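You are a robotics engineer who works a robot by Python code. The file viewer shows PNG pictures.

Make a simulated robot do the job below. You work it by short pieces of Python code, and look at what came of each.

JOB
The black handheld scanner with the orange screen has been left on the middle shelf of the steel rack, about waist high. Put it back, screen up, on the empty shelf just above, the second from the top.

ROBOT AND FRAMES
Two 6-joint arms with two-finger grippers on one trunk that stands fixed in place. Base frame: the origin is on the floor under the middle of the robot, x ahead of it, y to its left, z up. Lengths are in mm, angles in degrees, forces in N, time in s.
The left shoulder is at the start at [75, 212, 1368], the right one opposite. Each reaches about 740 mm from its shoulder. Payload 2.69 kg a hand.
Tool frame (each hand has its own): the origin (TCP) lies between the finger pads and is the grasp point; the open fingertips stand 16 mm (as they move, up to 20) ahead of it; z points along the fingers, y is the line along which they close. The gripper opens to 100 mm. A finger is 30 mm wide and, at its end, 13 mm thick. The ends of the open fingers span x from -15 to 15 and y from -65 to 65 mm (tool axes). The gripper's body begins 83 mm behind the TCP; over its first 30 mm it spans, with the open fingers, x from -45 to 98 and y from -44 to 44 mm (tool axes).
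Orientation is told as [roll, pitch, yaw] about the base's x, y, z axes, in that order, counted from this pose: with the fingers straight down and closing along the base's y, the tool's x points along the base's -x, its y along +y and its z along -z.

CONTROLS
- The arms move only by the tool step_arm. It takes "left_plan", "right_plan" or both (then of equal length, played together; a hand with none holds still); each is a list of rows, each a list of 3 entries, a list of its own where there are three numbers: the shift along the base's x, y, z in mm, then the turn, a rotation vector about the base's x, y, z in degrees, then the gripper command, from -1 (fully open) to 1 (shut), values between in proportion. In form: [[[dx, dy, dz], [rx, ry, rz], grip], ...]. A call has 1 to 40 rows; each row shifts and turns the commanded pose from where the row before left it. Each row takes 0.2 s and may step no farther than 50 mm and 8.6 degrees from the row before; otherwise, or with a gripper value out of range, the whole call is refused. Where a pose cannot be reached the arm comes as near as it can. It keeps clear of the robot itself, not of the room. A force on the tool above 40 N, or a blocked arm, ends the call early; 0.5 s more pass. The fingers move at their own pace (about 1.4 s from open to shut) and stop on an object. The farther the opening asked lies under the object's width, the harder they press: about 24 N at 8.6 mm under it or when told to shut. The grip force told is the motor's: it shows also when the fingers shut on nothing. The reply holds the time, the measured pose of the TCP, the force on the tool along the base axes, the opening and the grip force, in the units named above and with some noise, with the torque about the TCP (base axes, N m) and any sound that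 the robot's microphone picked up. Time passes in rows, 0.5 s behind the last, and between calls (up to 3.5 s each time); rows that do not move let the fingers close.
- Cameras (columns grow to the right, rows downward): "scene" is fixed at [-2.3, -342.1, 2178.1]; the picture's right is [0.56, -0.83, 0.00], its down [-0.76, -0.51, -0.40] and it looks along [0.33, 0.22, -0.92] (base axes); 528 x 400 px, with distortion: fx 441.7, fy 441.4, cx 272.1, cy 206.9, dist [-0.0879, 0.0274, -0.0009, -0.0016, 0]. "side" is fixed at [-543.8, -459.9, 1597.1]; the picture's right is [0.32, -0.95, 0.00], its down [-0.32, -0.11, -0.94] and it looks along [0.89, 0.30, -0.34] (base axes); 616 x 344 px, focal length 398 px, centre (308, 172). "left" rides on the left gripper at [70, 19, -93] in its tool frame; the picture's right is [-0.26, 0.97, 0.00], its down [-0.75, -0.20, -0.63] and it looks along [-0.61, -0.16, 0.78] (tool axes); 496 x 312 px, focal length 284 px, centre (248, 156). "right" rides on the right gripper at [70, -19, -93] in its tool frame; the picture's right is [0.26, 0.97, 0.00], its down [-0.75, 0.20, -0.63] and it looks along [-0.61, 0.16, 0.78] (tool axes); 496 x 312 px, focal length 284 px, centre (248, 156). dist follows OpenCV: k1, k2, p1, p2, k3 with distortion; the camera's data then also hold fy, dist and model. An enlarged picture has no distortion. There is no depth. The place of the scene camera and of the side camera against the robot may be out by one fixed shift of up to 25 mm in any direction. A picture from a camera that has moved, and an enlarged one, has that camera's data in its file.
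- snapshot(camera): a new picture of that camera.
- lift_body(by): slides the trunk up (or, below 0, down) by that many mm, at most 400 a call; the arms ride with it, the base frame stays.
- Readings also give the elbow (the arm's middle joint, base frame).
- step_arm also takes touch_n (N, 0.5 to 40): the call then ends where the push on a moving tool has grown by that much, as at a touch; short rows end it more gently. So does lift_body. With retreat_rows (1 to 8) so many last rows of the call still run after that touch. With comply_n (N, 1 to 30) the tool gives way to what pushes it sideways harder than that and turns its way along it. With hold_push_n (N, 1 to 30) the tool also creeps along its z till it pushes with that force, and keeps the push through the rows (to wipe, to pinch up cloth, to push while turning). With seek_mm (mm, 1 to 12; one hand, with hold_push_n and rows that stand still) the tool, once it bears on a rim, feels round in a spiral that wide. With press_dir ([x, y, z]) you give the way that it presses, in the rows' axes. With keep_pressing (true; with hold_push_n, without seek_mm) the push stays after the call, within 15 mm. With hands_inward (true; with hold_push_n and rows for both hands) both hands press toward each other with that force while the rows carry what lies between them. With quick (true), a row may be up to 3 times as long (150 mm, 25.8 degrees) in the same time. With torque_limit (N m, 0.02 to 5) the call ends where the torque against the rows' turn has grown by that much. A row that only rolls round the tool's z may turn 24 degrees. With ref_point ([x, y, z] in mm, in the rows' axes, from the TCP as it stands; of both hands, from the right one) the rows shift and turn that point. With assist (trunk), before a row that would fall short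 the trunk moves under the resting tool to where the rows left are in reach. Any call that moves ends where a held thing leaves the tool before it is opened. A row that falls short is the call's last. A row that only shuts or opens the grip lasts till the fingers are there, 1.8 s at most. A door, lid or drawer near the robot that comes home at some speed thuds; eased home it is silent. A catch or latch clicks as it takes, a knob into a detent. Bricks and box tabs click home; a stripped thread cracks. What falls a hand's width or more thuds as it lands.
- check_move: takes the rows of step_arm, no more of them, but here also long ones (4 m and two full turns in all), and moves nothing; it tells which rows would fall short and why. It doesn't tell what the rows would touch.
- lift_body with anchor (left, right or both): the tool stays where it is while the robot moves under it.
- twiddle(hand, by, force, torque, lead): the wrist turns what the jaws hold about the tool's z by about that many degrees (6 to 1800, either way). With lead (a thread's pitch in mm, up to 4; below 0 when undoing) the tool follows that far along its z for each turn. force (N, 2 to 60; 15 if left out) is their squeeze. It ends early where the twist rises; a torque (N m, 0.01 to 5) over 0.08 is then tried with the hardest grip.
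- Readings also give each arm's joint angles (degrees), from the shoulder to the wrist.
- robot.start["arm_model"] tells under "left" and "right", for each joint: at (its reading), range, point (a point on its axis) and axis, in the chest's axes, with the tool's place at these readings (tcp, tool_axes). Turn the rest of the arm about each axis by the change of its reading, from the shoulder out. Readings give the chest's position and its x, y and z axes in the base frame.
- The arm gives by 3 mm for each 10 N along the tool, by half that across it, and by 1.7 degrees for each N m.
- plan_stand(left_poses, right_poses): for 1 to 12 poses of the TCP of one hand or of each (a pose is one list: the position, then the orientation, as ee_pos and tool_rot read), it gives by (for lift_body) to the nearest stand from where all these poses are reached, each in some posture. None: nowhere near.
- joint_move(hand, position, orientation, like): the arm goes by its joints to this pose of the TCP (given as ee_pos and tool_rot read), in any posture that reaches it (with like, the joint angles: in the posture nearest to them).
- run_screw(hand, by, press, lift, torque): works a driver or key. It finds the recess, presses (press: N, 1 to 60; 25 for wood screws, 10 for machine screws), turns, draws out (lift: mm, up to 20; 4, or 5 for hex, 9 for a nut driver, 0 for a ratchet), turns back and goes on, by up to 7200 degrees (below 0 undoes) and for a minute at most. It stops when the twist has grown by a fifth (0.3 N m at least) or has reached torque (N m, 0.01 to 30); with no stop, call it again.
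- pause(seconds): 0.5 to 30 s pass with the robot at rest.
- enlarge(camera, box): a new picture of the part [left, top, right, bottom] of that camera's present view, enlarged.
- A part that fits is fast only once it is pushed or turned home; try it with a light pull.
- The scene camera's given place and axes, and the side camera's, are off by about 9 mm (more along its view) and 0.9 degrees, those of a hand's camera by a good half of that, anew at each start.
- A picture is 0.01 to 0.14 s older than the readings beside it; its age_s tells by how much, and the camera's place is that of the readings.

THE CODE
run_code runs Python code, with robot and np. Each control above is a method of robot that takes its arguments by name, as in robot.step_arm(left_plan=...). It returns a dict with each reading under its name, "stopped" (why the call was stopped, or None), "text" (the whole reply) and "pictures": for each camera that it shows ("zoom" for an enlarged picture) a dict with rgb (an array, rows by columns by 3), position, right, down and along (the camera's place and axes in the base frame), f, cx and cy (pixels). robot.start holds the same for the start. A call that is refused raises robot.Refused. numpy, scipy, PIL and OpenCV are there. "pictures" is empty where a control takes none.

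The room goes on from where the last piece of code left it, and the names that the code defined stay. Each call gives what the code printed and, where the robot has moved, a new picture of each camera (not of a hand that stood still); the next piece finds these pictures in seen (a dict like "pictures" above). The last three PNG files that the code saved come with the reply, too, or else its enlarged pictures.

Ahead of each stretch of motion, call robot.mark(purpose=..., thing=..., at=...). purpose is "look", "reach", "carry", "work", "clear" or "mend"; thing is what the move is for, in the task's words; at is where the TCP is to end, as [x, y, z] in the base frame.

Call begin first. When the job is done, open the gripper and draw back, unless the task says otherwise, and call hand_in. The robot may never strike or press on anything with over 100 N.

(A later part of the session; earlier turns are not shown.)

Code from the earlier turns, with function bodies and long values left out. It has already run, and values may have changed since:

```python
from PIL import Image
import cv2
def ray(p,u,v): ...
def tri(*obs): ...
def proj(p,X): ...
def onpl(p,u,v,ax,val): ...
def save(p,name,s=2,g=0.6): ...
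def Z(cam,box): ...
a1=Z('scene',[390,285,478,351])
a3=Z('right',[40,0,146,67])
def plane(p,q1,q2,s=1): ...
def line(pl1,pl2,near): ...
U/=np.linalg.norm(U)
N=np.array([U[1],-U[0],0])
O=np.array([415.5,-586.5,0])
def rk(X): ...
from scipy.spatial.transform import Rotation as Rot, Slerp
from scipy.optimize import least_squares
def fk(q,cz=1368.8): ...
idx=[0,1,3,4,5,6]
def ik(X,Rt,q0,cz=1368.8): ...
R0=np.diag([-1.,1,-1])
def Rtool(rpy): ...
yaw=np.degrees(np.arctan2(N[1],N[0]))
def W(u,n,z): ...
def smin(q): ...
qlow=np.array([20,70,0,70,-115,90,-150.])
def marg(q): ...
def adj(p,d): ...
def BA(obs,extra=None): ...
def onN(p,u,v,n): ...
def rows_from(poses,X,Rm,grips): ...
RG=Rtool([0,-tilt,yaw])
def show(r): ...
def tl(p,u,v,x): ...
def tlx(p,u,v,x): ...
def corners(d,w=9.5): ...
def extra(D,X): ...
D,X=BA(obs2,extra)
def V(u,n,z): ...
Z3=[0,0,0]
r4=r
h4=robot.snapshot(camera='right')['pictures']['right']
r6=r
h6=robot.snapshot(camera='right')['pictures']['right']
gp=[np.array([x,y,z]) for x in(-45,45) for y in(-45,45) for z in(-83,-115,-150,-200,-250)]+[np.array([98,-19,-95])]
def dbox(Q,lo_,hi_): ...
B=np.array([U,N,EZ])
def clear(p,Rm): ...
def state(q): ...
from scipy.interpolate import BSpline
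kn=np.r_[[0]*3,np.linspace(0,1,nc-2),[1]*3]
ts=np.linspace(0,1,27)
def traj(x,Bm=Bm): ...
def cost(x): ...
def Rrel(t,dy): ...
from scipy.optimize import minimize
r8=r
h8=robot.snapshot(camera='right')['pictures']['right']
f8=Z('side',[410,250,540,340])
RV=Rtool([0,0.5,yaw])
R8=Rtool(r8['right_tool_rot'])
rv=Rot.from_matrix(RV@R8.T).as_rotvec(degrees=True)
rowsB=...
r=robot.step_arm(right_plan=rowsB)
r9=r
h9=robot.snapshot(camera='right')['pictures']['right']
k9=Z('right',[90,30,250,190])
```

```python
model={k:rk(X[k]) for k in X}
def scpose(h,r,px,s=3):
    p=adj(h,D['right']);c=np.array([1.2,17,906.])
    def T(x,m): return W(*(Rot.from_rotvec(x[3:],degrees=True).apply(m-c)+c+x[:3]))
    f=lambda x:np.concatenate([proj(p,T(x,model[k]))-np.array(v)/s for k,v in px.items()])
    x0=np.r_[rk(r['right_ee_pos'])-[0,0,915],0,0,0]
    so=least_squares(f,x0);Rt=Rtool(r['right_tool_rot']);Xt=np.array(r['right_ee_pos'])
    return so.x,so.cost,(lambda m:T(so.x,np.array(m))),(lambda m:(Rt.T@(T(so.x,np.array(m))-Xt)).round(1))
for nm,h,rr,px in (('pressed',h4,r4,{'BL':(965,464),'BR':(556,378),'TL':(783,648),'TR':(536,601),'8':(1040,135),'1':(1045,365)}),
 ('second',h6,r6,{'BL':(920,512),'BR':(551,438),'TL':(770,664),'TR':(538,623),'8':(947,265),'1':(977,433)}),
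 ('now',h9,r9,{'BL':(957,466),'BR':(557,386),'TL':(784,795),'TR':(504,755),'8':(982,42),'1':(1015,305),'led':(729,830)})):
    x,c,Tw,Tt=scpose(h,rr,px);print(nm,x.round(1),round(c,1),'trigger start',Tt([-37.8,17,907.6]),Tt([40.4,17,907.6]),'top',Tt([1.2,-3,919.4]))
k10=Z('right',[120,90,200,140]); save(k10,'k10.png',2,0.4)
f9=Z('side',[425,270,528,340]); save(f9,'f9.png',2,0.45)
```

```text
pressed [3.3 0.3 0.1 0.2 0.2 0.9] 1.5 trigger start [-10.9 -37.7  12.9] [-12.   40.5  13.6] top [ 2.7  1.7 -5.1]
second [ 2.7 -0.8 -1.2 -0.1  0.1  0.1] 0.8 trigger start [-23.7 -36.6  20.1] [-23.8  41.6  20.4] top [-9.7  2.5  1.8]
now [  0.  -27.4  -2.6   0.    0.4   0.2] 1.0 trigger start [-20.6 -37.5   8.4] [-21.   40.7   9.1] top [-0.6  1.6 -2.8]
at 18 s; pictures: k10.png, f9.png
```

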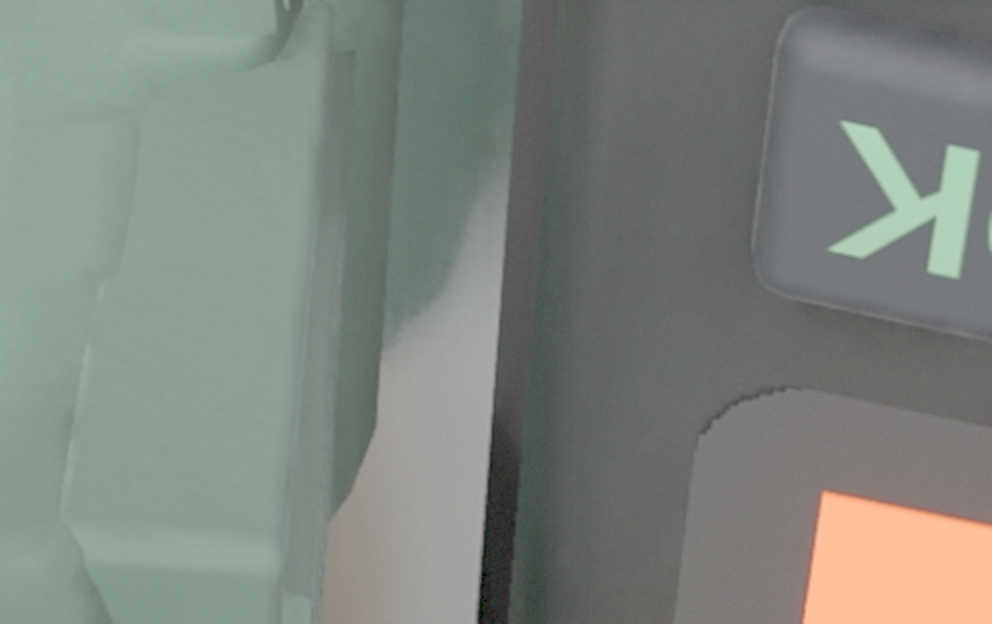

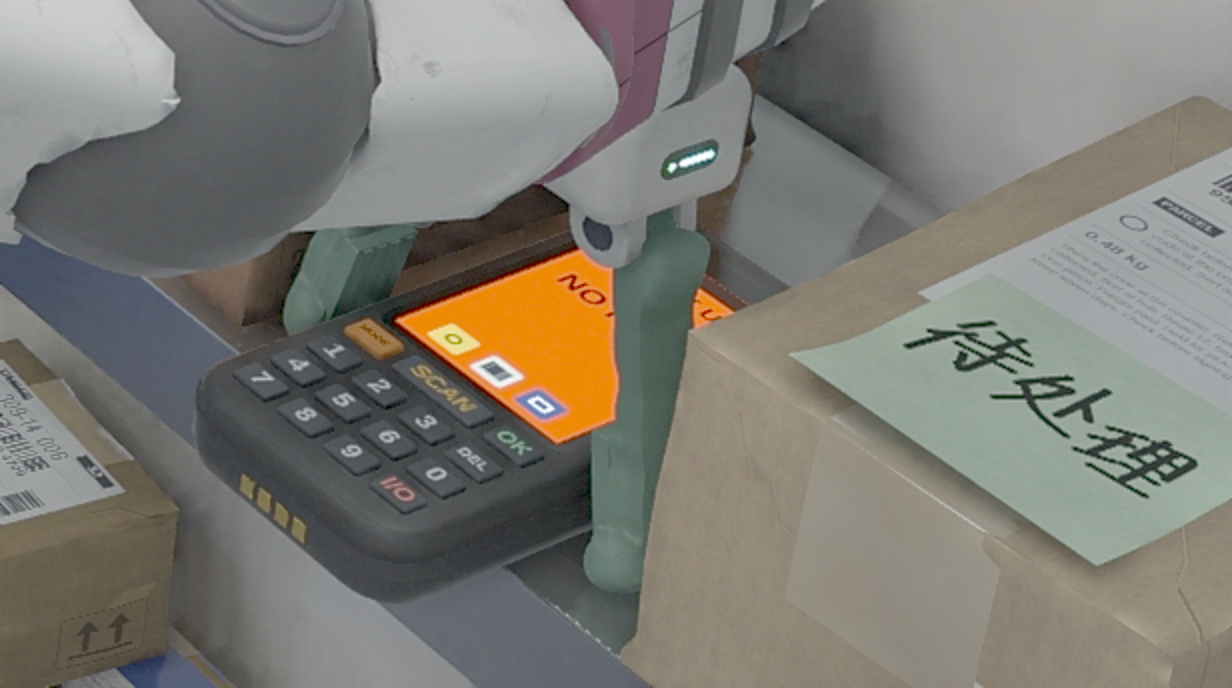

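```python
Rt9=Rtool(r9['right_tool_rot']);Xt9=np.array(r9['right_ee_pos']);K10=adj(k10,D['right'])
def tz(p,u,v,z,Rt=Rt9,Xt=Xt9):
    o,d=ray(p,u,v);o=Rt.T@(o-Xt);d=Rt.T@d;return (o+d*(z-o[2])/d[2]).round(1)
for nm,q in (('trig top',(520,445)),('trig low',(494,405)),('finger a',(378,425)),('finger b',(350,497))):
    print(nm,[tz(K10,q[0]/2,q[1]/2,z) for z in (0,4,8,12,16)])
K9=adj(k9,D['right']);print('finger near',[tz(K9,350/2,150/2,z) for z in (8,12,16)])
print(proj(K10,Tw([-37.8,17,907.6]))*2)
def crop(p,box,name,s=6,g=0.4):
    a=(255*(p['rgb']/255.)**g).astype(np.uint8)[box[1]:box[3],box[0]:box[2]]
    Image.fromarray(a).resize((a.shape[1]*s,a.shape[0]*s),Image.BICUBIC).save(name)
crop(a1,(170,70,310,150),'x1.png',8);crop(a3,(120,50,250,130),'x2.png',8);crop(a3,(250,180,370,280),'x3.png',8)
```

```text
trig top [array([ -1.9, -35.4,   0. ]), array([ -4.7, -36.1,   4. ]), array([ -7.6, -36.9,   8. ]), array([-10.4, -37.7,  12. ]), array([-13.3, -38.4,  16. ])]
trig low [array([ -0.5, -36.3,   0. ]), array([ -3.4, -37.1,   4. ]), array([ -6.2, -37.9,   8. ]), array([ -9. , -38.7,  12. ]), array([-11.8, -39.5,  16. ])]
finger a [array([ -2.3, -39.8,   0. ]), array([ -5.2, -40.7,   4. ]), array([ -8. , -41.7,   8. ]), array([-10.9, -42.6,  12. ]), array([-13.8, -43.6,  16. ])]
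finger b [array([ -5.3, -40.5,   0. ]), array([ -8.3, -41.5,   4. ]), array([-11.3, -42.5,   8. ]), array([-14.3, -43.5,  12. ]), array([-17.3, -44.4,  16. ])]
finger near [array([ 15.2, -49.3,   8. ]), array([ 13.2, -50.6,  12. ]), array([ 11.2, -51.8,  16. ])]
[479.49287235 724.76134037]
at 18 s; pictures: x1.png, x2.png, x3.png
```

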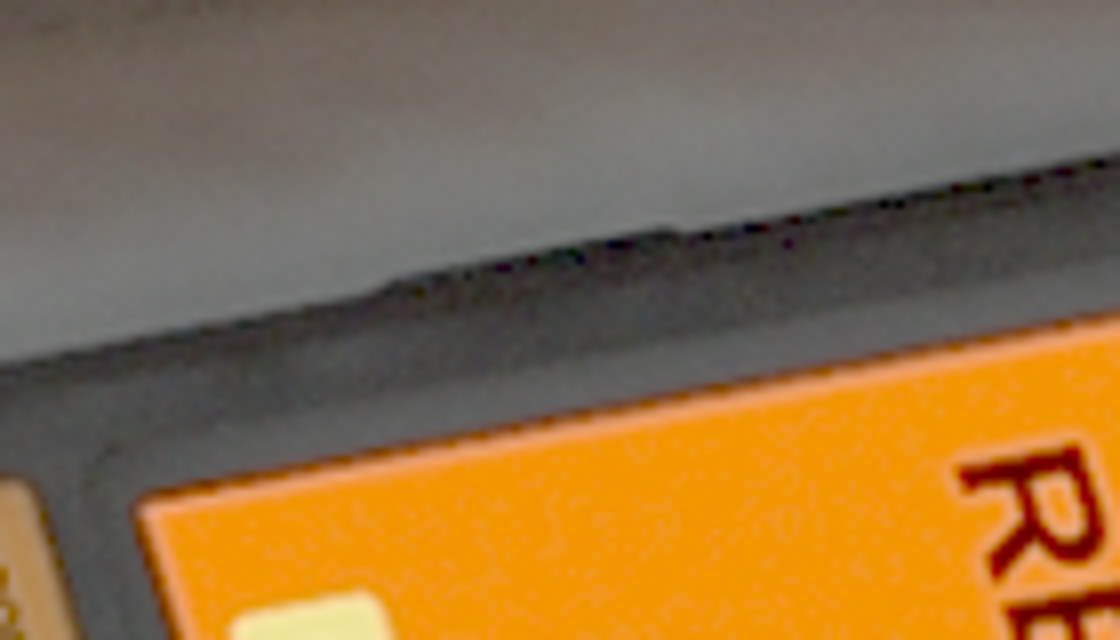

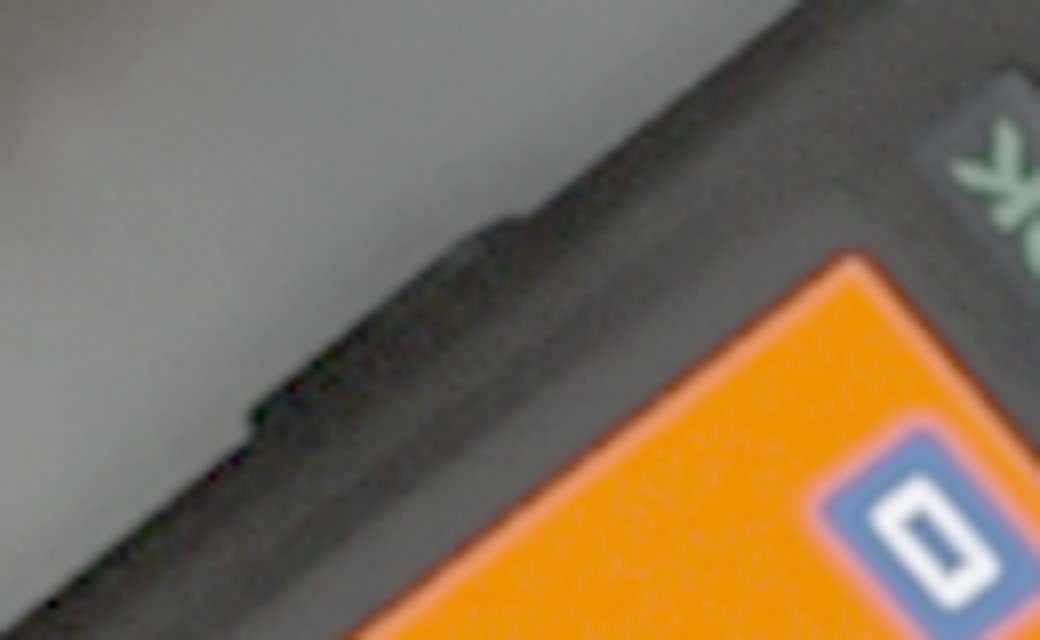

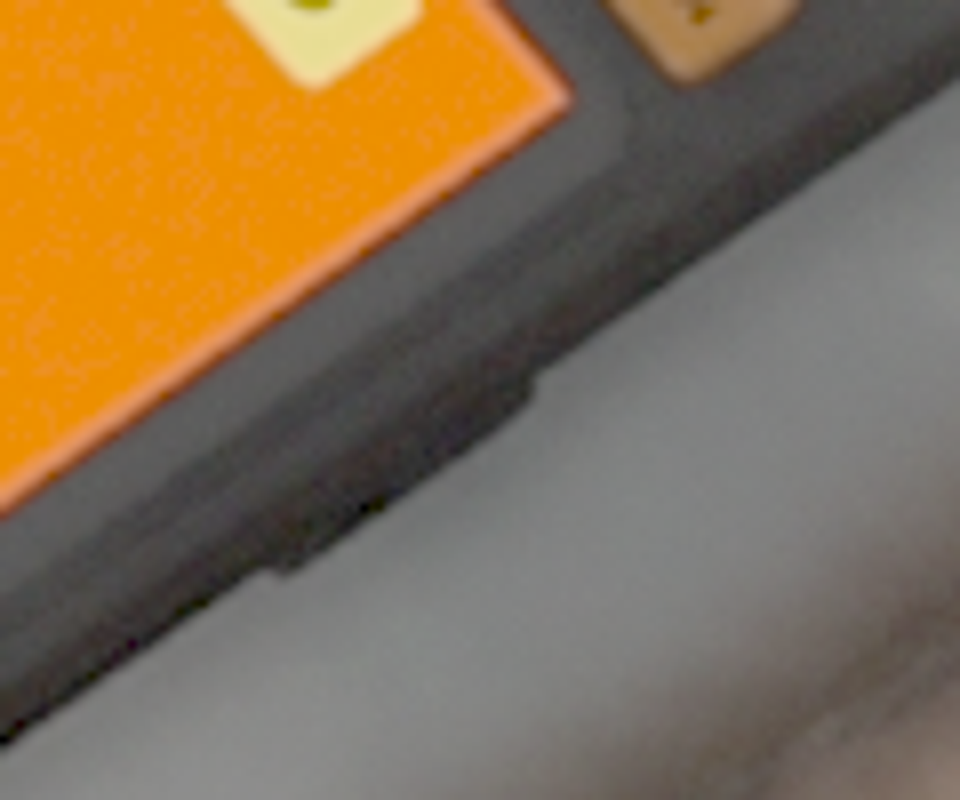

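```python
k11=Z('right',[100,110,220,200]);K11=adj(k11,D['right'])
a=(255*(k11['rgb']/255.)**0.4).astype(np.uint8);a=cv2.resize(a,None,fx=3,fy=3,interpolation=cv2.INTER_CUBIC)
for m in ([-37.8,17,907.6],[-37.8,38.4,907.6],[-37.8,17,901]):
    u,v=proj(K11,Tw(m))*3;cv2.line(a,(int(u-60),int(v-11)),(int(u-25),int(v-5)),(255,0,0),2)
Image.fromarray(a).save('k11.png')
```

```text
at 18 s; pictures: k11.png
```

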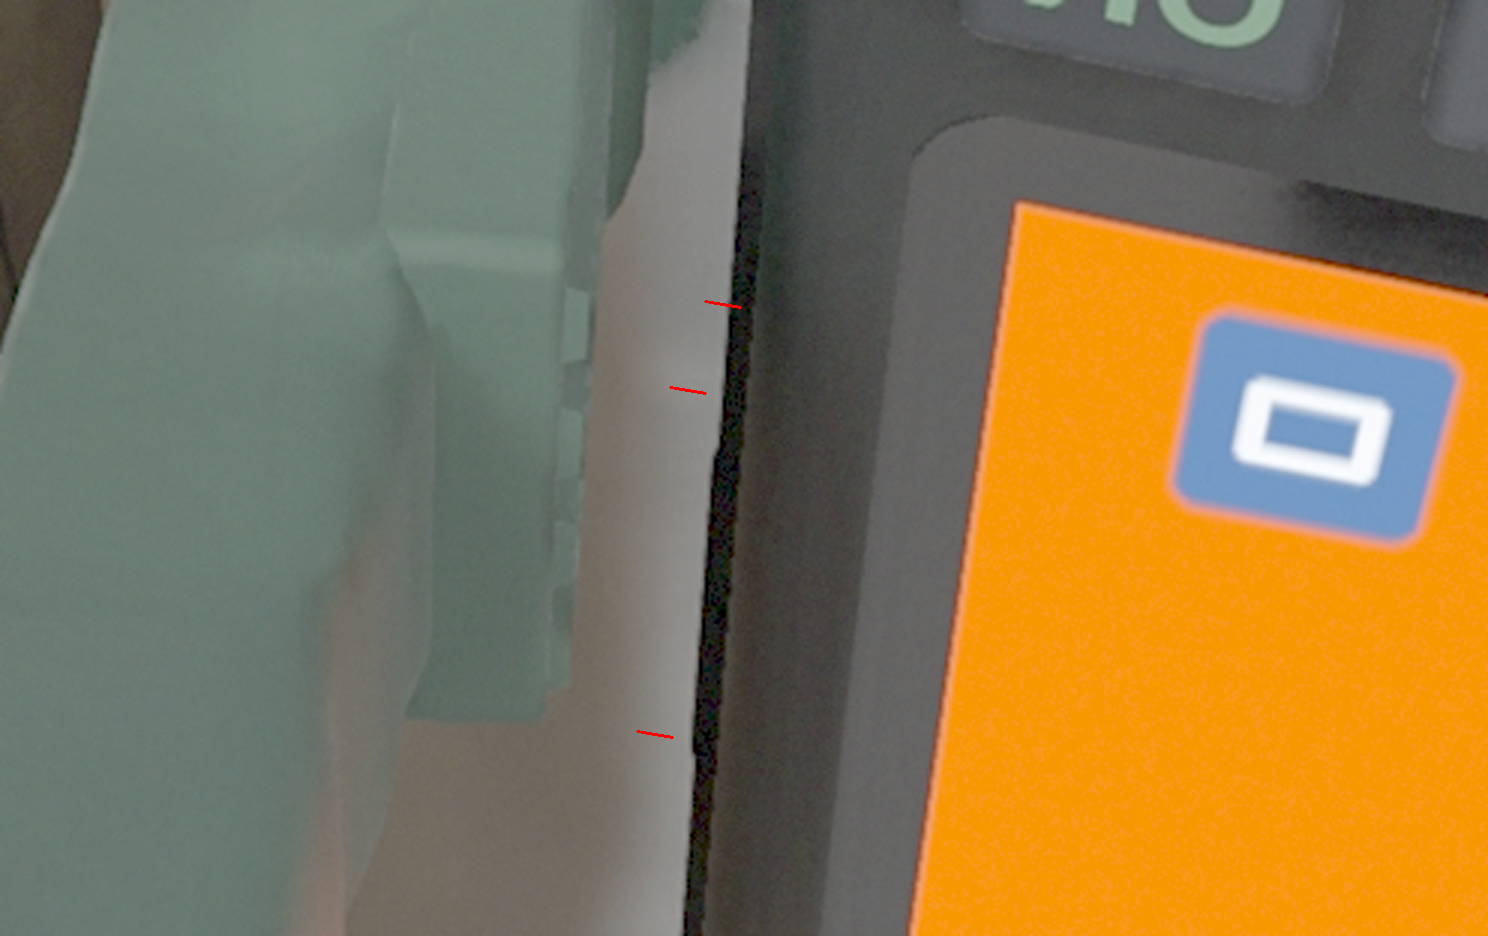

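```python
r=robot.step_arm(right_plan=[[Z3,Z3,1]]);show(r);r10=r
h10=robot.snapshot(camera='right')['pictures']['right']
```

```text
None t 19.4 [ -0.5 -31.2 914. ] [0.0, 0.7, -45.7] F [0.7, 0.4, 0.7] T [0.02, -0.13, 0.01] w 77.8 23.5 [23.8, 64.9, 0.0, 44.1, -122.1, 91.0, -167.9] [0.9, 0.7, 1225.7]
["right joints allow a turn about the tool's z of: [340.0, 0.0]"]
at 19 s; pictures: scene, right, side
```

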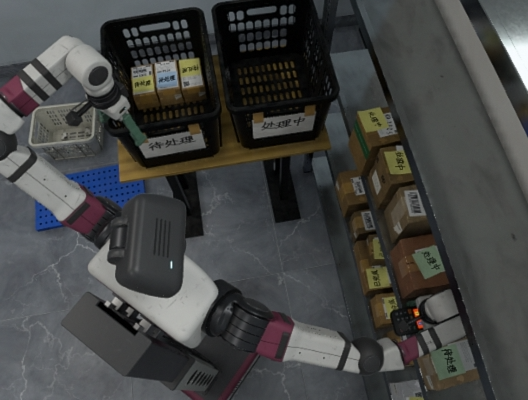

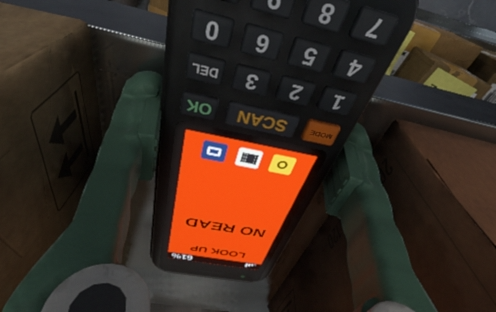

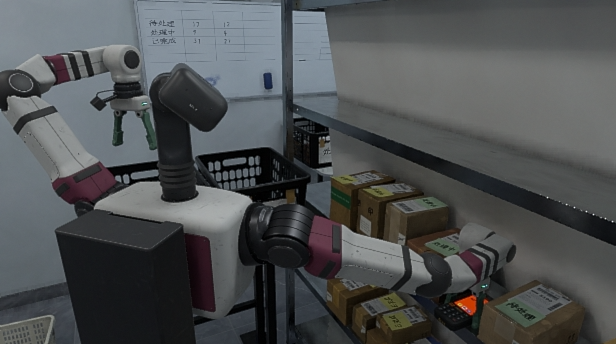

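```python
X10=np.array(r10['right_ee_pos']);R10=Rtool(r10['right_tool_rot'])
wA=[(-0.5,-31.7,918,-0.7),(-0.5,-35,927,0.5),(-0.5,-43,938,3),(0,-56,948,7),(0,-72,956,11.5),(0,-87,961,15.5),(0,-97,964,18),(0,-100,965,19)]
q=np.array(r10['right_joint angles'])
for w in wA:
    q,e=ik(W(*w[:3]),Rrel(w[3],0),q,1225.7);print(q[idx].round(0),round(e,1),round(smin(q)))
rowsC=rows_from([(W(*w[:3]),Rrel(w[3],0)) for w in wA],X10,R10,[1]*9)
ck=robot.check_move(right_plan=rowsC)['text'];print(ck)
if ck.startswith('every'):
    robot.mark(purpose='carry',thing='black handheld scanner',at=[float(x) for x in W(54,32,1314)])
    r=robot.step_arm(right_plan=rowsC);show(r);r11=r
    h11=robot.snapshot(camera='right')['pictures']['right'];save(h11,'h11.png',3)
```

```text
[  23.   66.   45. -122.   92. -167.] 0.0 54
[  21.   67.   50. -119.   92. -165.] 0.0 58
[  16.   70.   58. -116.   90. -159.] 0.0 63
[   9.   74.   69. -111.   86. -152.] 0.0 65
[   1.   79.   80. -107.   80. -143.] 0.0 61
[  -7.   85.   88. -106.   72. -136.] 0.0 52
[ -12.   89.   94. -105.   67. -130.] 0.0 45
[ -13.   91.   95. -105.   65. -128.] 0.0 42
every row is in reach
None t 21.7 [ -1.5 -98.9 964.3] [0.3, -19.0, -46.2] F [0.4, -0.4, -2.8] T [0.03, 0.05, 0.0] w 77.8 23.4 [-13.5, 90.8, 0.0, 95.4, -105.3, 64.5, -127.4] [1.2, 0.1, 1225.7]
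["right joints allow a turn about the tool's z of: [300.0, -40.0]"]
at 22 s; pictures: scene, right, side, h11.png
```

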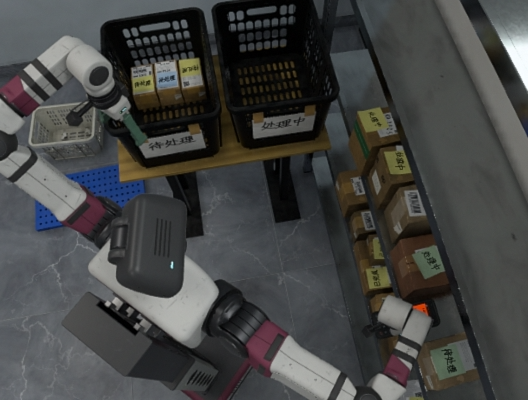

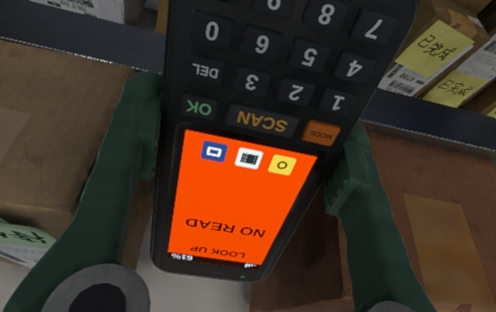

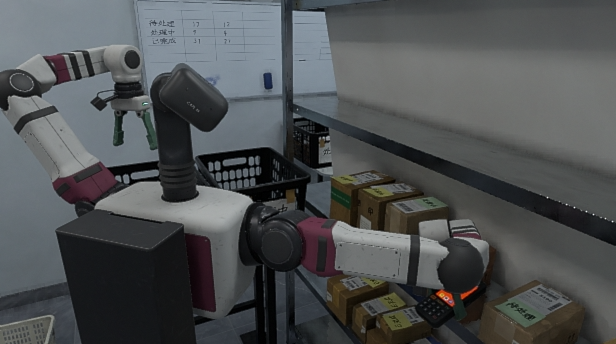

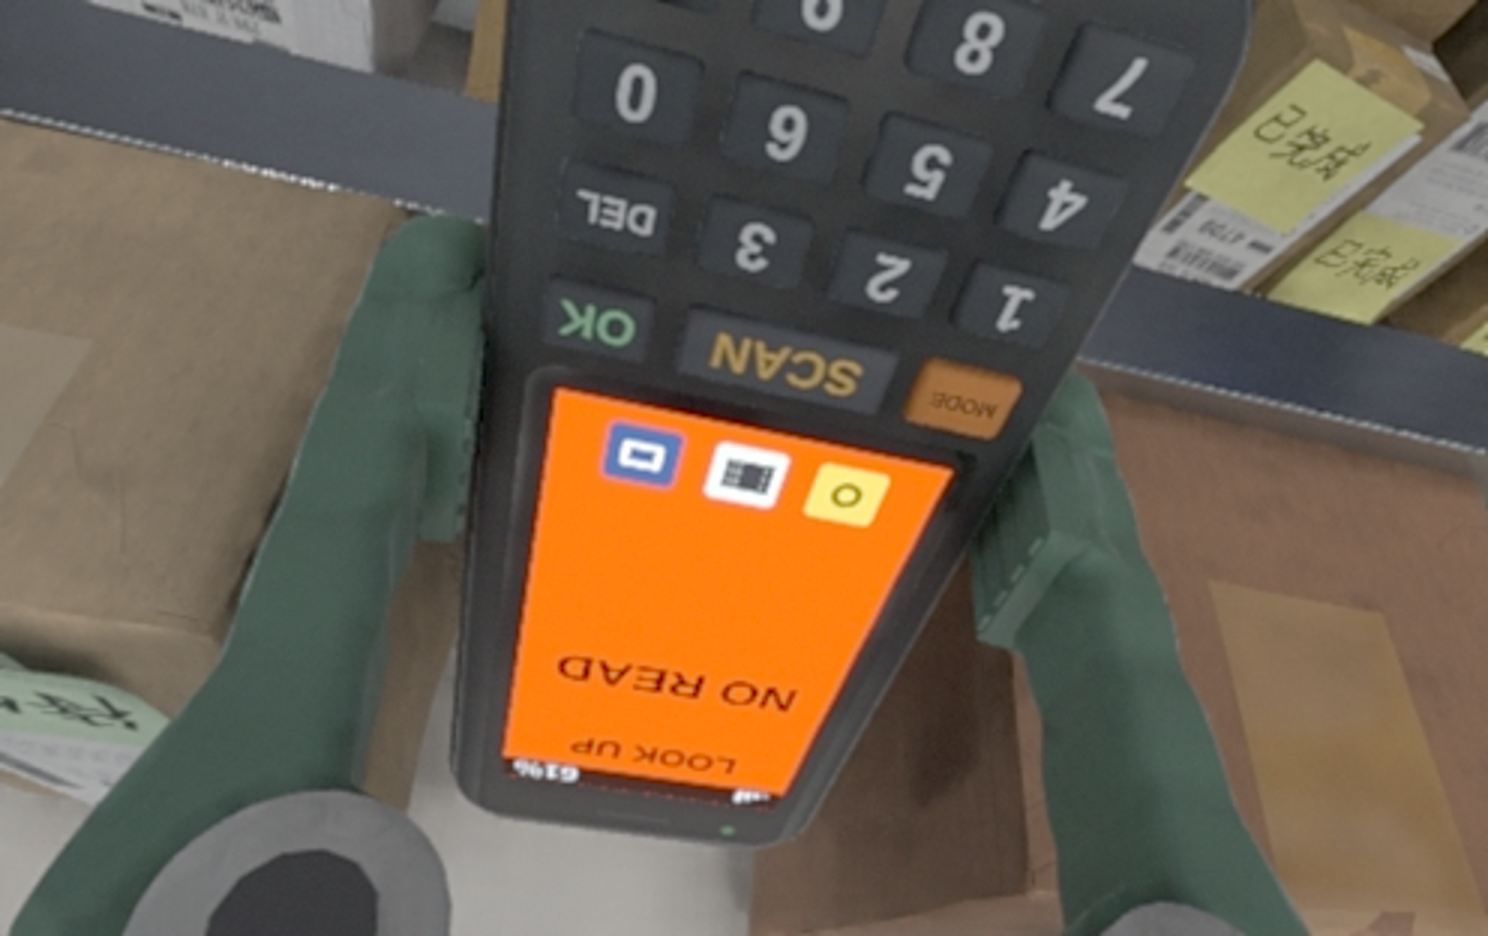

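```python
print(r11['trunk travel left (down, up)'])
r=robot.lift_body(by=float(min(157,r11['trunk travel left (down, up)'][1]-1)));show(r);r12=r
cz=r['chest position'][2]
def state(q):
    p,Rm,pp,ax=fk(q,cz);J=np.array([np.r_[np.cross(ax[i],p-pp[i]),200*ax[i]] for i in idx]).T
    return p,Rm,np.sign(np.linalg.det(J))*np.linalg.svd(J)[1][-1]
sc=[np.array([-b,a,c]) for a in(-39,39) for b in np.linspace(-69,112,10) for c in(22,-7)]
TP=np.array(sc+gp)
X12=np.array(r['right_ee_pos']);R12=Rtool(r['right_tool_rot'])
qa,_=ik(X12,R12,r['right_joint angles'],cz)
qb,e=ik(W(54,22,1345),Rrel(13,-7),[65,72,0,40,-145,110,-163],cz);print(qb.round(0),e)
for w in [(54,28,1332,10,-8),(54,31,1322,8,-9),(54,31,1314,7,-9)]:
    q,e=ik(W(*w[:3]),Rrel(*w[3:]),qb,cz);print(w,q.round(0),round(e,1),round(state(q)[2]))
init=[(20,-125,1150),(60,-170,1190),(95,-200,1250),(105,-190,1320),(90,-130,1355),(70,-70,1360),(60,-15,1355)]
x0=np.array([ik(W(*w),RG,qlow,cz)[0][idx] for w in init]).ravel()
def cost(x):
    Q=traj(x);res=[];Ps=[];Rv=[]
    for t,q in zip(ts,Q):
        p,Rm,s=state(q);c1_,c2_=clear(p,Rm);rv=Rot.from_matrix(Rm@RG.T).as_rotvec(degrees=True)
        res+=[3*max(0,np.interp(t,[0,.75,.9,1],[32,32,22,14])-c1_),3*max(0,28-c2_),3*max(0,27-s),8*max(0,q[5]-111),0.35*rv@U,0.5*rv@N,0.2*rv[2]]
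        Ps.append(p);Rv.append(rv)
    Ps=np.array(Ps);Rv=np.array(Rv)
    return np.r_[res,0.25*np.diff(Ps,axis=0).ravel(),0.7*np.diff(Ps,2,axis=0).ravel(),1.5*np.diff(Rv,axis=0).ravel(),0.5*np.diff(Q,2,axis=0).ravel()]
sol=least_squares(cost,x0,max_nfev=30)
tt=np.r_[0.02,np.linspace(0.06,0.94,17),0.98,1.0]
Qs=traj(sol.x,BSpline.design_matrix(tt,kn,3).toarray())
for q in Qs:
    p,Rm,s=state(q);print(rk(p),(B@Rot.from_matrix(Rm@RG.T).as_rotvec(degrees=True)).round(0),q[idx].round(0),round(s),np.round(clear(p,Rm)))
rowsD=rows_from([state(q)[:2] for q in Qs],X12,R12,[1]*40)
print(np.round([np.linalg.norm(x[0]) for x in rowsD]));print(robot.check_move(right_plan=rowsD)['text'])
```

```text
[-785.0, 155.0]
None t 24.1 [   0.2  -99.1 1119.8] [0.2, -19.0, -46.2] F [-0.1, 0.5, -3.5] T [0.02, 0.08, 0.02] w 77.8 23.4 [-13.3, 90.5, 0.0, 95.3, -105.5, 64.7, -127.5] [0.2, -0.8, 1380.6]
[]
[  67.   72.    0.   41. -148.  115. -164.] 1.5785614148966067e-11
(54, 28, 1332, 10, -8) [  71.   70.    0.   32. -153.  112. -167.] 0.0 34
(54, 31, 1322, 8, -9) [  74.   69.    0.   25. -156.  110. -169.] 0.0 26
(54, 31, 1314, 7, -9) [  74.   69.    0.   23. -156.  109. -169.] 0.0 23
[   7.3 -107.1 1125.6] [ 3. -0. -1.] [ -13.   92.   98. -106.   66. -124.] 40 [ 50. 102.]
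[  21.3 -123.5 1137.3] [ 2. -1. -1.] [ -12.   93.  104. -107.   69. -118.] 35 [ 61. 118.]
[  39.1 -145.7 1154.1] [ 2. -1. -0.] [  -9.   95.  111. -108.   73. -111.] 31 [ 54. 141.]
[  54.8 -165.7 1172.6] [ 1. -1. -0.] [  -4.   95.  117. -108.   79. -105.] 28 [ 36. 166.]
[  68.4 -182.1 1193.2] [ 1. -1. -0.] [   3.   94.  121. -106.   87. -102.] 27 [ 31. 192.]
[  79.2 -193.7 1215.7] [ 0. -1. -0.] [  10.   92.  124. -105.   94.  -99.] 27 [ 34. 211.]
[  86.5 -199.3 1238.8] [-1. -1. -0.] [  16.   91.  125. -103.  101.  -98.] 27 [ 35. 224.]
[  90.4 -198.4 1261.3] [-1. -1.  0.] [  22.   91.  124. -101.  105.  -99.] 27 [ 35. 238.]
[  91.8 -191.3 1282.3] [-2. -1. -0.] [  26.   91.  121.  -99.  107. -101.] 27 [ 31. 251.]
[  91.2 -178.  1301.1] [-2. -1. -0.] [  28.   92.  116.  -98.  108. -105.] 28 [ 36. 262.]
[  87.8 -158.6 1316.3] [-1. -0. -0.] [  30.   93.  110.  -99.  109. -111.] 30 [ 42. 269.]
[  81.6 -134.4 1328.5] [-0. -0. -1.] [  32.   92.  103. -100.  110. -118.] 33 [ 44. 274.]
[  73.2 -107.2 1338.6] [-0.  0. -1.] [  34.   91.   95. -103.  110. -125.] 37 [ 42. 278.]
[  64.2  -79.4 1347.6] [-0.  1. -1.] [  37.   90.   87. -107.  111. -133.] 42 [ 40. 280.]
[  56.3  -52.6 1355.2] [-1.  1. -1.] [  41.   88.   80. -112.  111. -140.] 46 [ 37. 284.]
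[  50.8  -27.5 1360.2] [-1.  3. -2.] [  45.   85.   72. -118.  111. -147.] 50 [ 30. 288.]
[  49.    -4.5 1361.7] [ 0.  4. -2.] [  50.   82.   63. -123.  110. -153.] 52 [ 23. 289.]
[  49.2   15.  1357.2] [ 3.  5. -3.] [  57.   78.   53. -131.  111. -159.] 51 [ 19. 287.]
[  51.5   22.5 1349.4] [ 6.  3. -5.] [  63.   74.   45. -141.  113. -163.] 47 [ 16. 280.]
[  54.   22. 1345.] [ 9.  1. -7.] [  67.   72.   41. -148.  115. -164.] 44 [ 16. 276.]
[12. 25. 33. 31. 30. 27. 25. 23. 22. 23. 25. 28. 30. 31. 29. 26. 23. 20.
 11.  5.]
every row is in reach
at 24 s; pictures: scene, right, left, side
```

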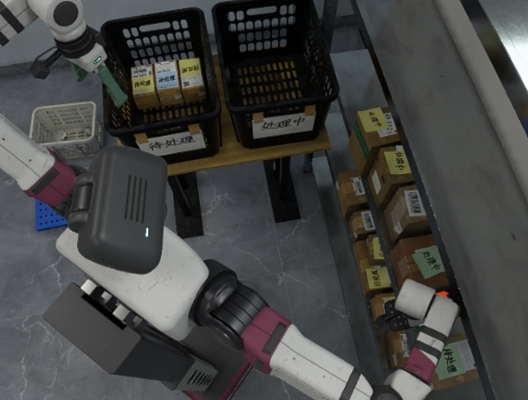

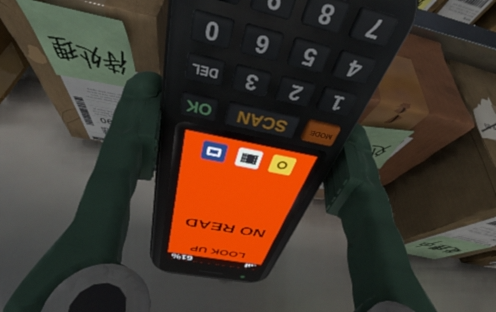

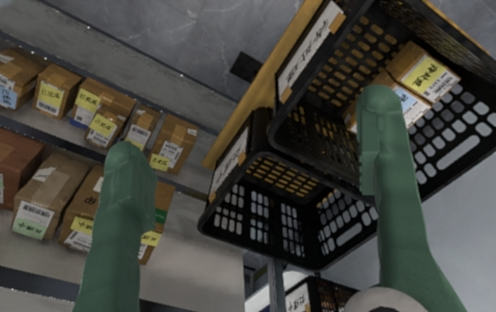

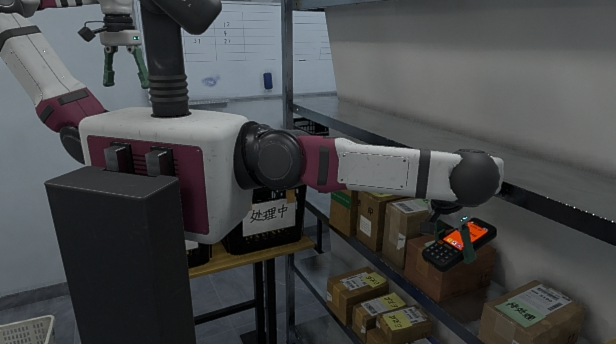

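```python
robot.mark(purpose='carry',thing='black handheld scanner',at=[float(x) for x in W(54,31,1314)])
r=robot.step_arm(right_plan=rowsD[:-1]);show(r);r13=r
h13=robot.snapshot(camera='right')['pictures']['right'];save(h13,'h13.png',3)
f13=Z('side',[410,110,560,200]); save(f13,'f13.png',2)
g13=Z('scene',[420,200,528,300]); save(g13,'g13.png',2)
```

```text
None t 28.5 [  51.6   22.5 1348.8] [2.6, -15.6, -51.7] F [-0.3, -1.3, -3.2] T [0.0, 0.01, 0.01] w 77.8 23.2 [62.5, 74.7, 0.0, 46.3, -140.4, 112.7, -162.4] [0.0, -0.5, 1380.6]
["right joints allow a turn about the tool's z of: [330.0, -10.0]"]
at 29 s; pictures: scene, right, side, h13.png, f13.png, g13.png
```

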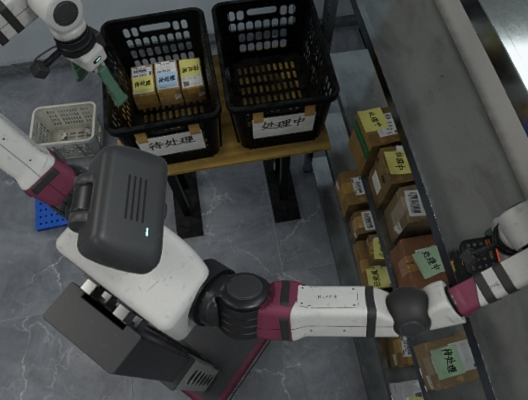

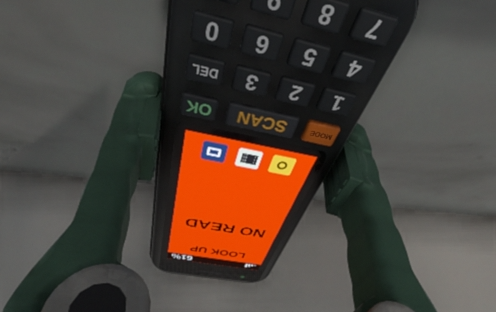

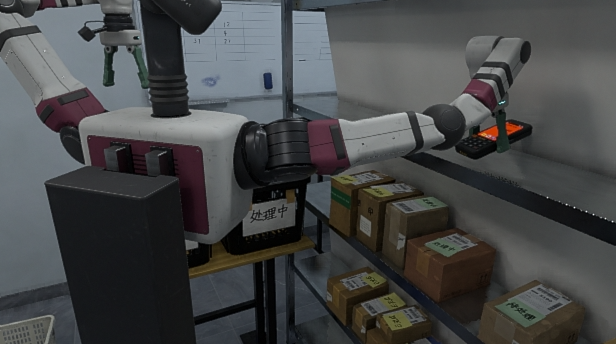

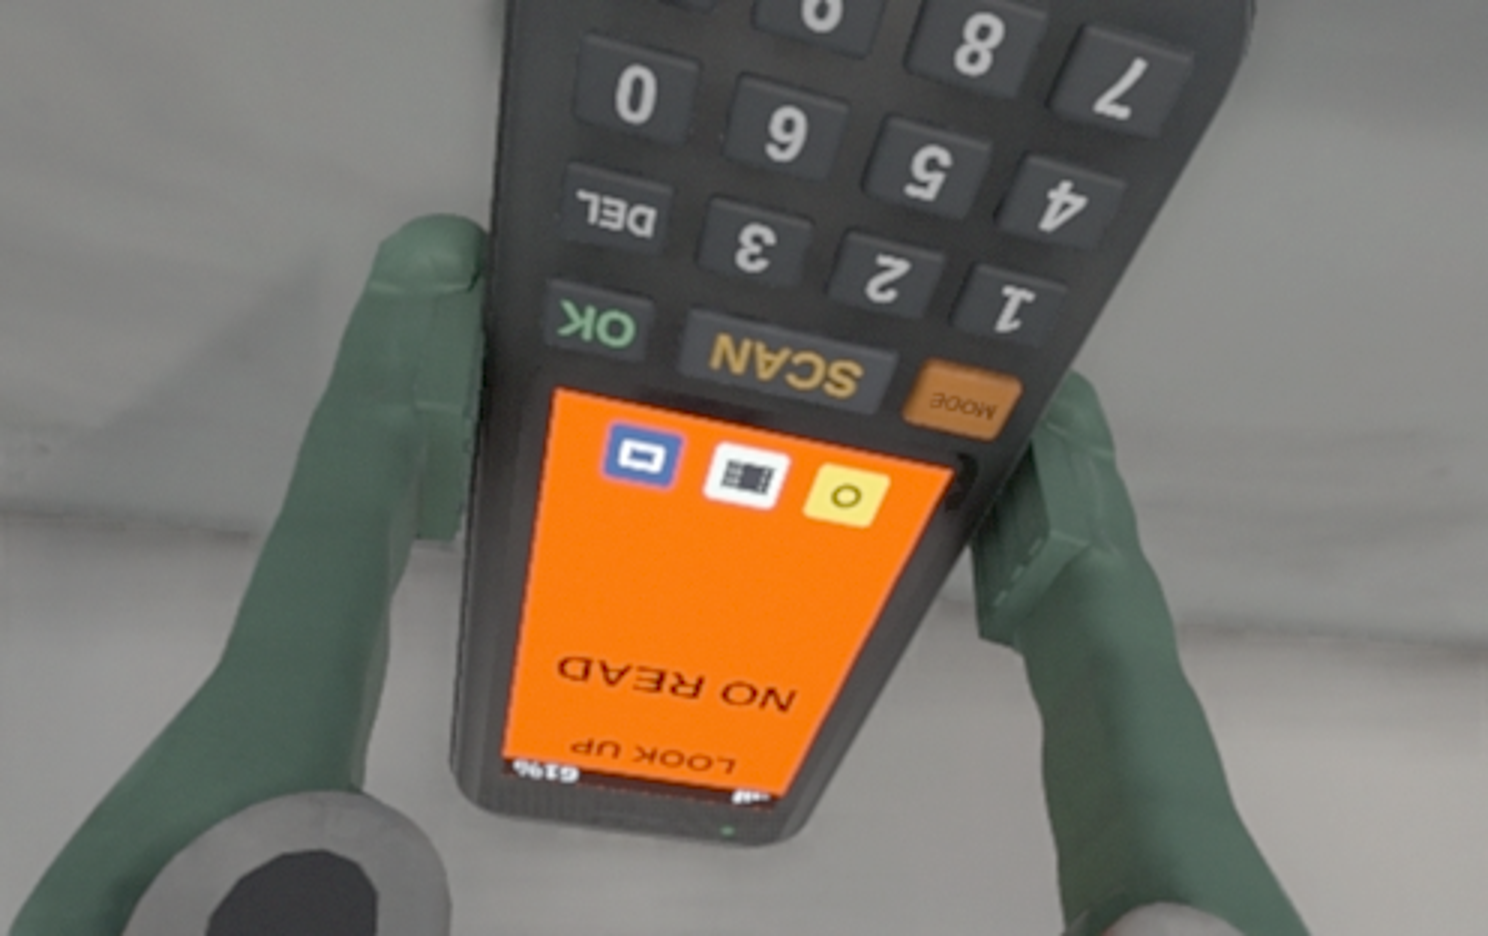

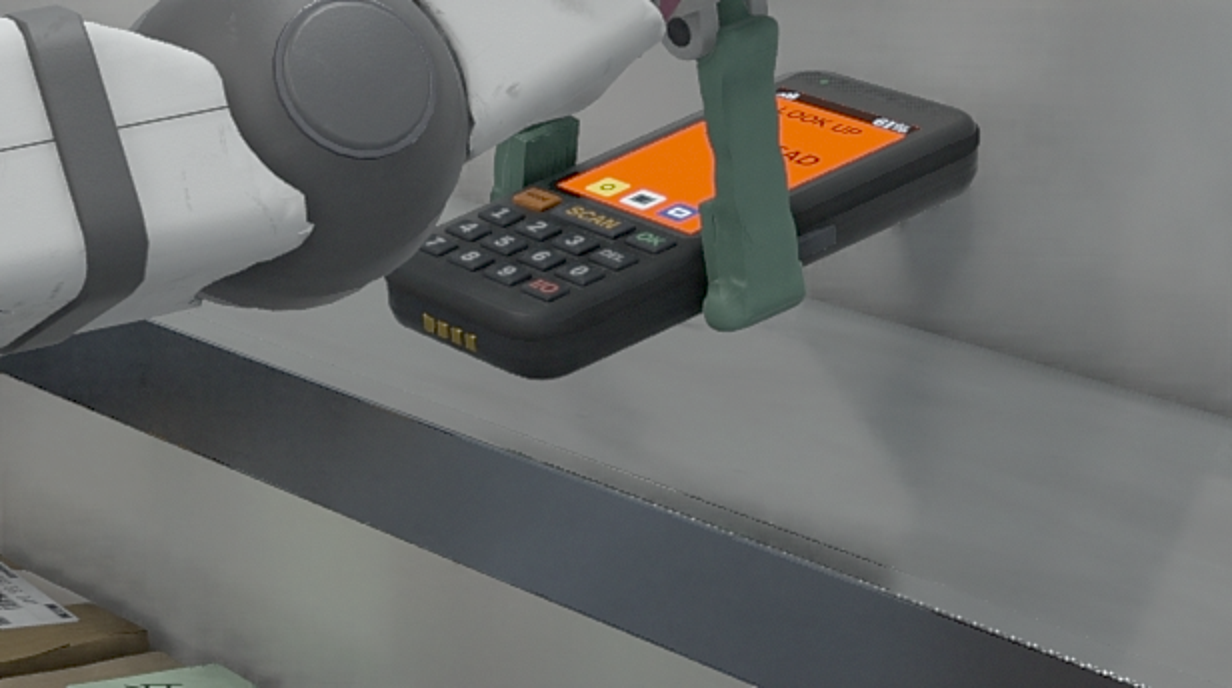

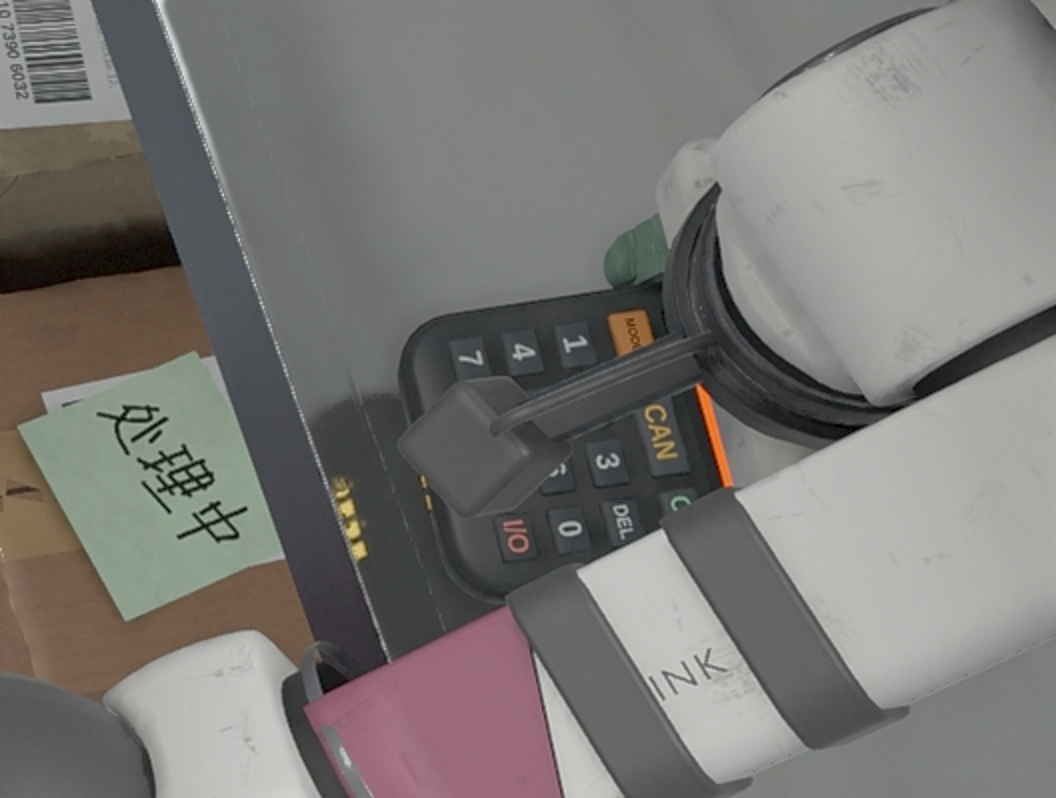

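```python
x,c,Tw,Tt=scpose(h13,r13,{'BL':(954,468),'BR':(555,388),'TL':(783,796),'TR':(503,756),'8':(979,46),'1':(1012,309),'led':(728,831)})
print(x.round(1),c)
G=adj(g13,D['scene']);F=adj(f13,D['side'])
pr=rk(Tw(model['pinR']));t=tri((G,428/2,504/2),(F,470/2,341/2));print('pinR hand',pr,'fixed',rk(t[0]),t[1])
t=tri((G,517/2,537/2),(F,545/2,287/2));print('IO hand',rk(Tw(model['IO'])),'fixed',rk(t[0]),t[1])
a=onN(G,428/2,504/2,pr[1]);b=onN(G,358/2,550/2,pr[1]);print(a,b,'shelf z',pr[2]-(a[2]-b[2])/2)
L=line(plane(G,(163,10),(383,660),2),plane(F,(150,322),(1120,682),2),W(50,-52,1292));print('edge',rk(L[0]),B@L[1])
H13=adj(h13,D['right']);print('wall',rk(onpl(H13,100/3,524/3,2,1292)),rk(onpl(H13,1300/3,628/3,2,1292)))
X13=np.array(r13['right_ee_pos']);R13=Rtool(r13['right_tool_rot'])
wE=[(52.5,27,1343,1.6,12.6,-7.3),(53.5,30,1336,0.6,9.8,-8.6),(54,31,1330,0,8.2,-9.3)]
wF=[(54,31,1324,0,7.3,-9.7),(54,31,1319,0,6.8,-9.7),(54,31,1314,0,6.3,-9.7),(54,31,1310,0,6.3,-9.7)]
ps=[(W(*w[:3]),Rtool([w[3],-w[4],yaw+w[5]])) for w in wE+wF];q=np.array(r13['right_joint angles'])
for p,Rm in ps:
    q,e=ik(p,Rm,q,cz);print(q[idx].round(0),round(e,1),round(state(q)[2]),round(clear(p,Rm)[0]))
rowsE=rows_from(ps,X13,R13,[1]*9);print(robot.check_move(right_plan=rowsE)['text'])
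```

```text
[ 48.9  27.8 438.6  16.6  -1.3   5.8] 0.9868007172297855
pinR hand [  49.5  -40.  1316.4] fixed [  48.3  -43.  1322.1] [0.1, 0.1]
IO hand [  33.6  -31.4 1337.4] fixed [  32.   -33.5 1342.3] [0.0, 0.0]
[  49.5  -40.  1316.3] [  49.9  -40.  1268.7] shelf z 1292.6000000000001
edge [  50.1  -56.6 1297.3] [-1.00011001 -0.01414099  0.014     ]
wall [-125.8  180.9 1292. ] [ 260.8  164.8 1292. ]
[  68.   72.   38. -148.  113. -166.] 0.0 40 13
[  73.   70.   30. -154.  111. -168.] 0.0 31 10
[  76.   69.   24. -158.  110. -169.] 0.0 24 6
[  77.   69.   22. -158.  109. -169.] 0.0 21 1
[  77.   69.   21. -158.  108. -169.] 0.0 20 -3
[  77.   69.   20. -158.  108. -170.] 0.0 18 -7
[  75.   69.   21. -157.  108. -169.] 0.0 20 -11
every row is in reach
at 29 s; pictures: scene, side
```

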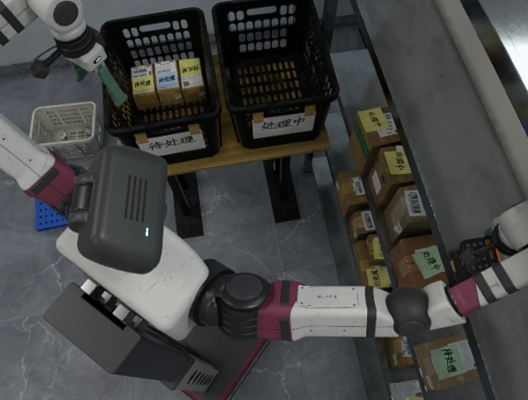

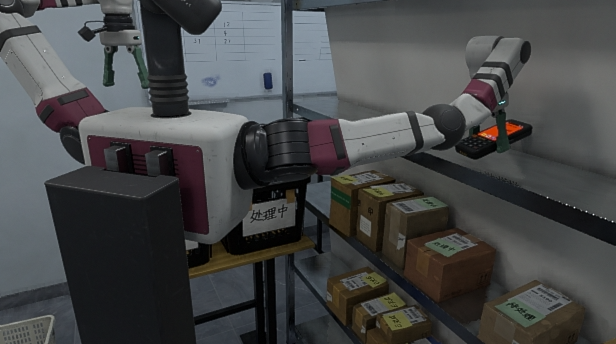

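```python
wF=[(54,31,1324,0,7.3,-9.7),(54,31,1320,0,6.8,-9.7),(54,31,1316,0,6.3,-9.7)]
ps=[(W(*w[:3]),Rtool([w[3],-w[4],yaw+w[5]])) for w in wE+wF]
robot.mark(purpose='carry',thing='black handheld scanner',at=[float(x) for x in W(54,31,1316)])
r=robot.step_arm(right_plan=rows_from(ps,X13,R13,[1]*9),touch_n=9);show(r);r14=r
h14=robot.snapshot(camera='right')['pictures']['right'];save(h14,'h14.png',3)
f14=Z('side',[430,120,560,195]); save(f14,'f14.png',2)
```

```text
None t 30.3 [  53.3   29.8 1318.7] [-0.3, -6.2, -55.4] F [0.8, -1.6, 1.1] T [0.22, 0.11, -0.01] w 77.8 23.2 [76.6, 68.7, 0.0, 21.1, -158.3, 108.9, -169.5] [0.1, -0.5, 1380.7]
["right joints allow a turn about the tool's z of: [340.0, 0.0]"]
at 30 s; pictures: scene, right, side, h14.png, f14.png
```

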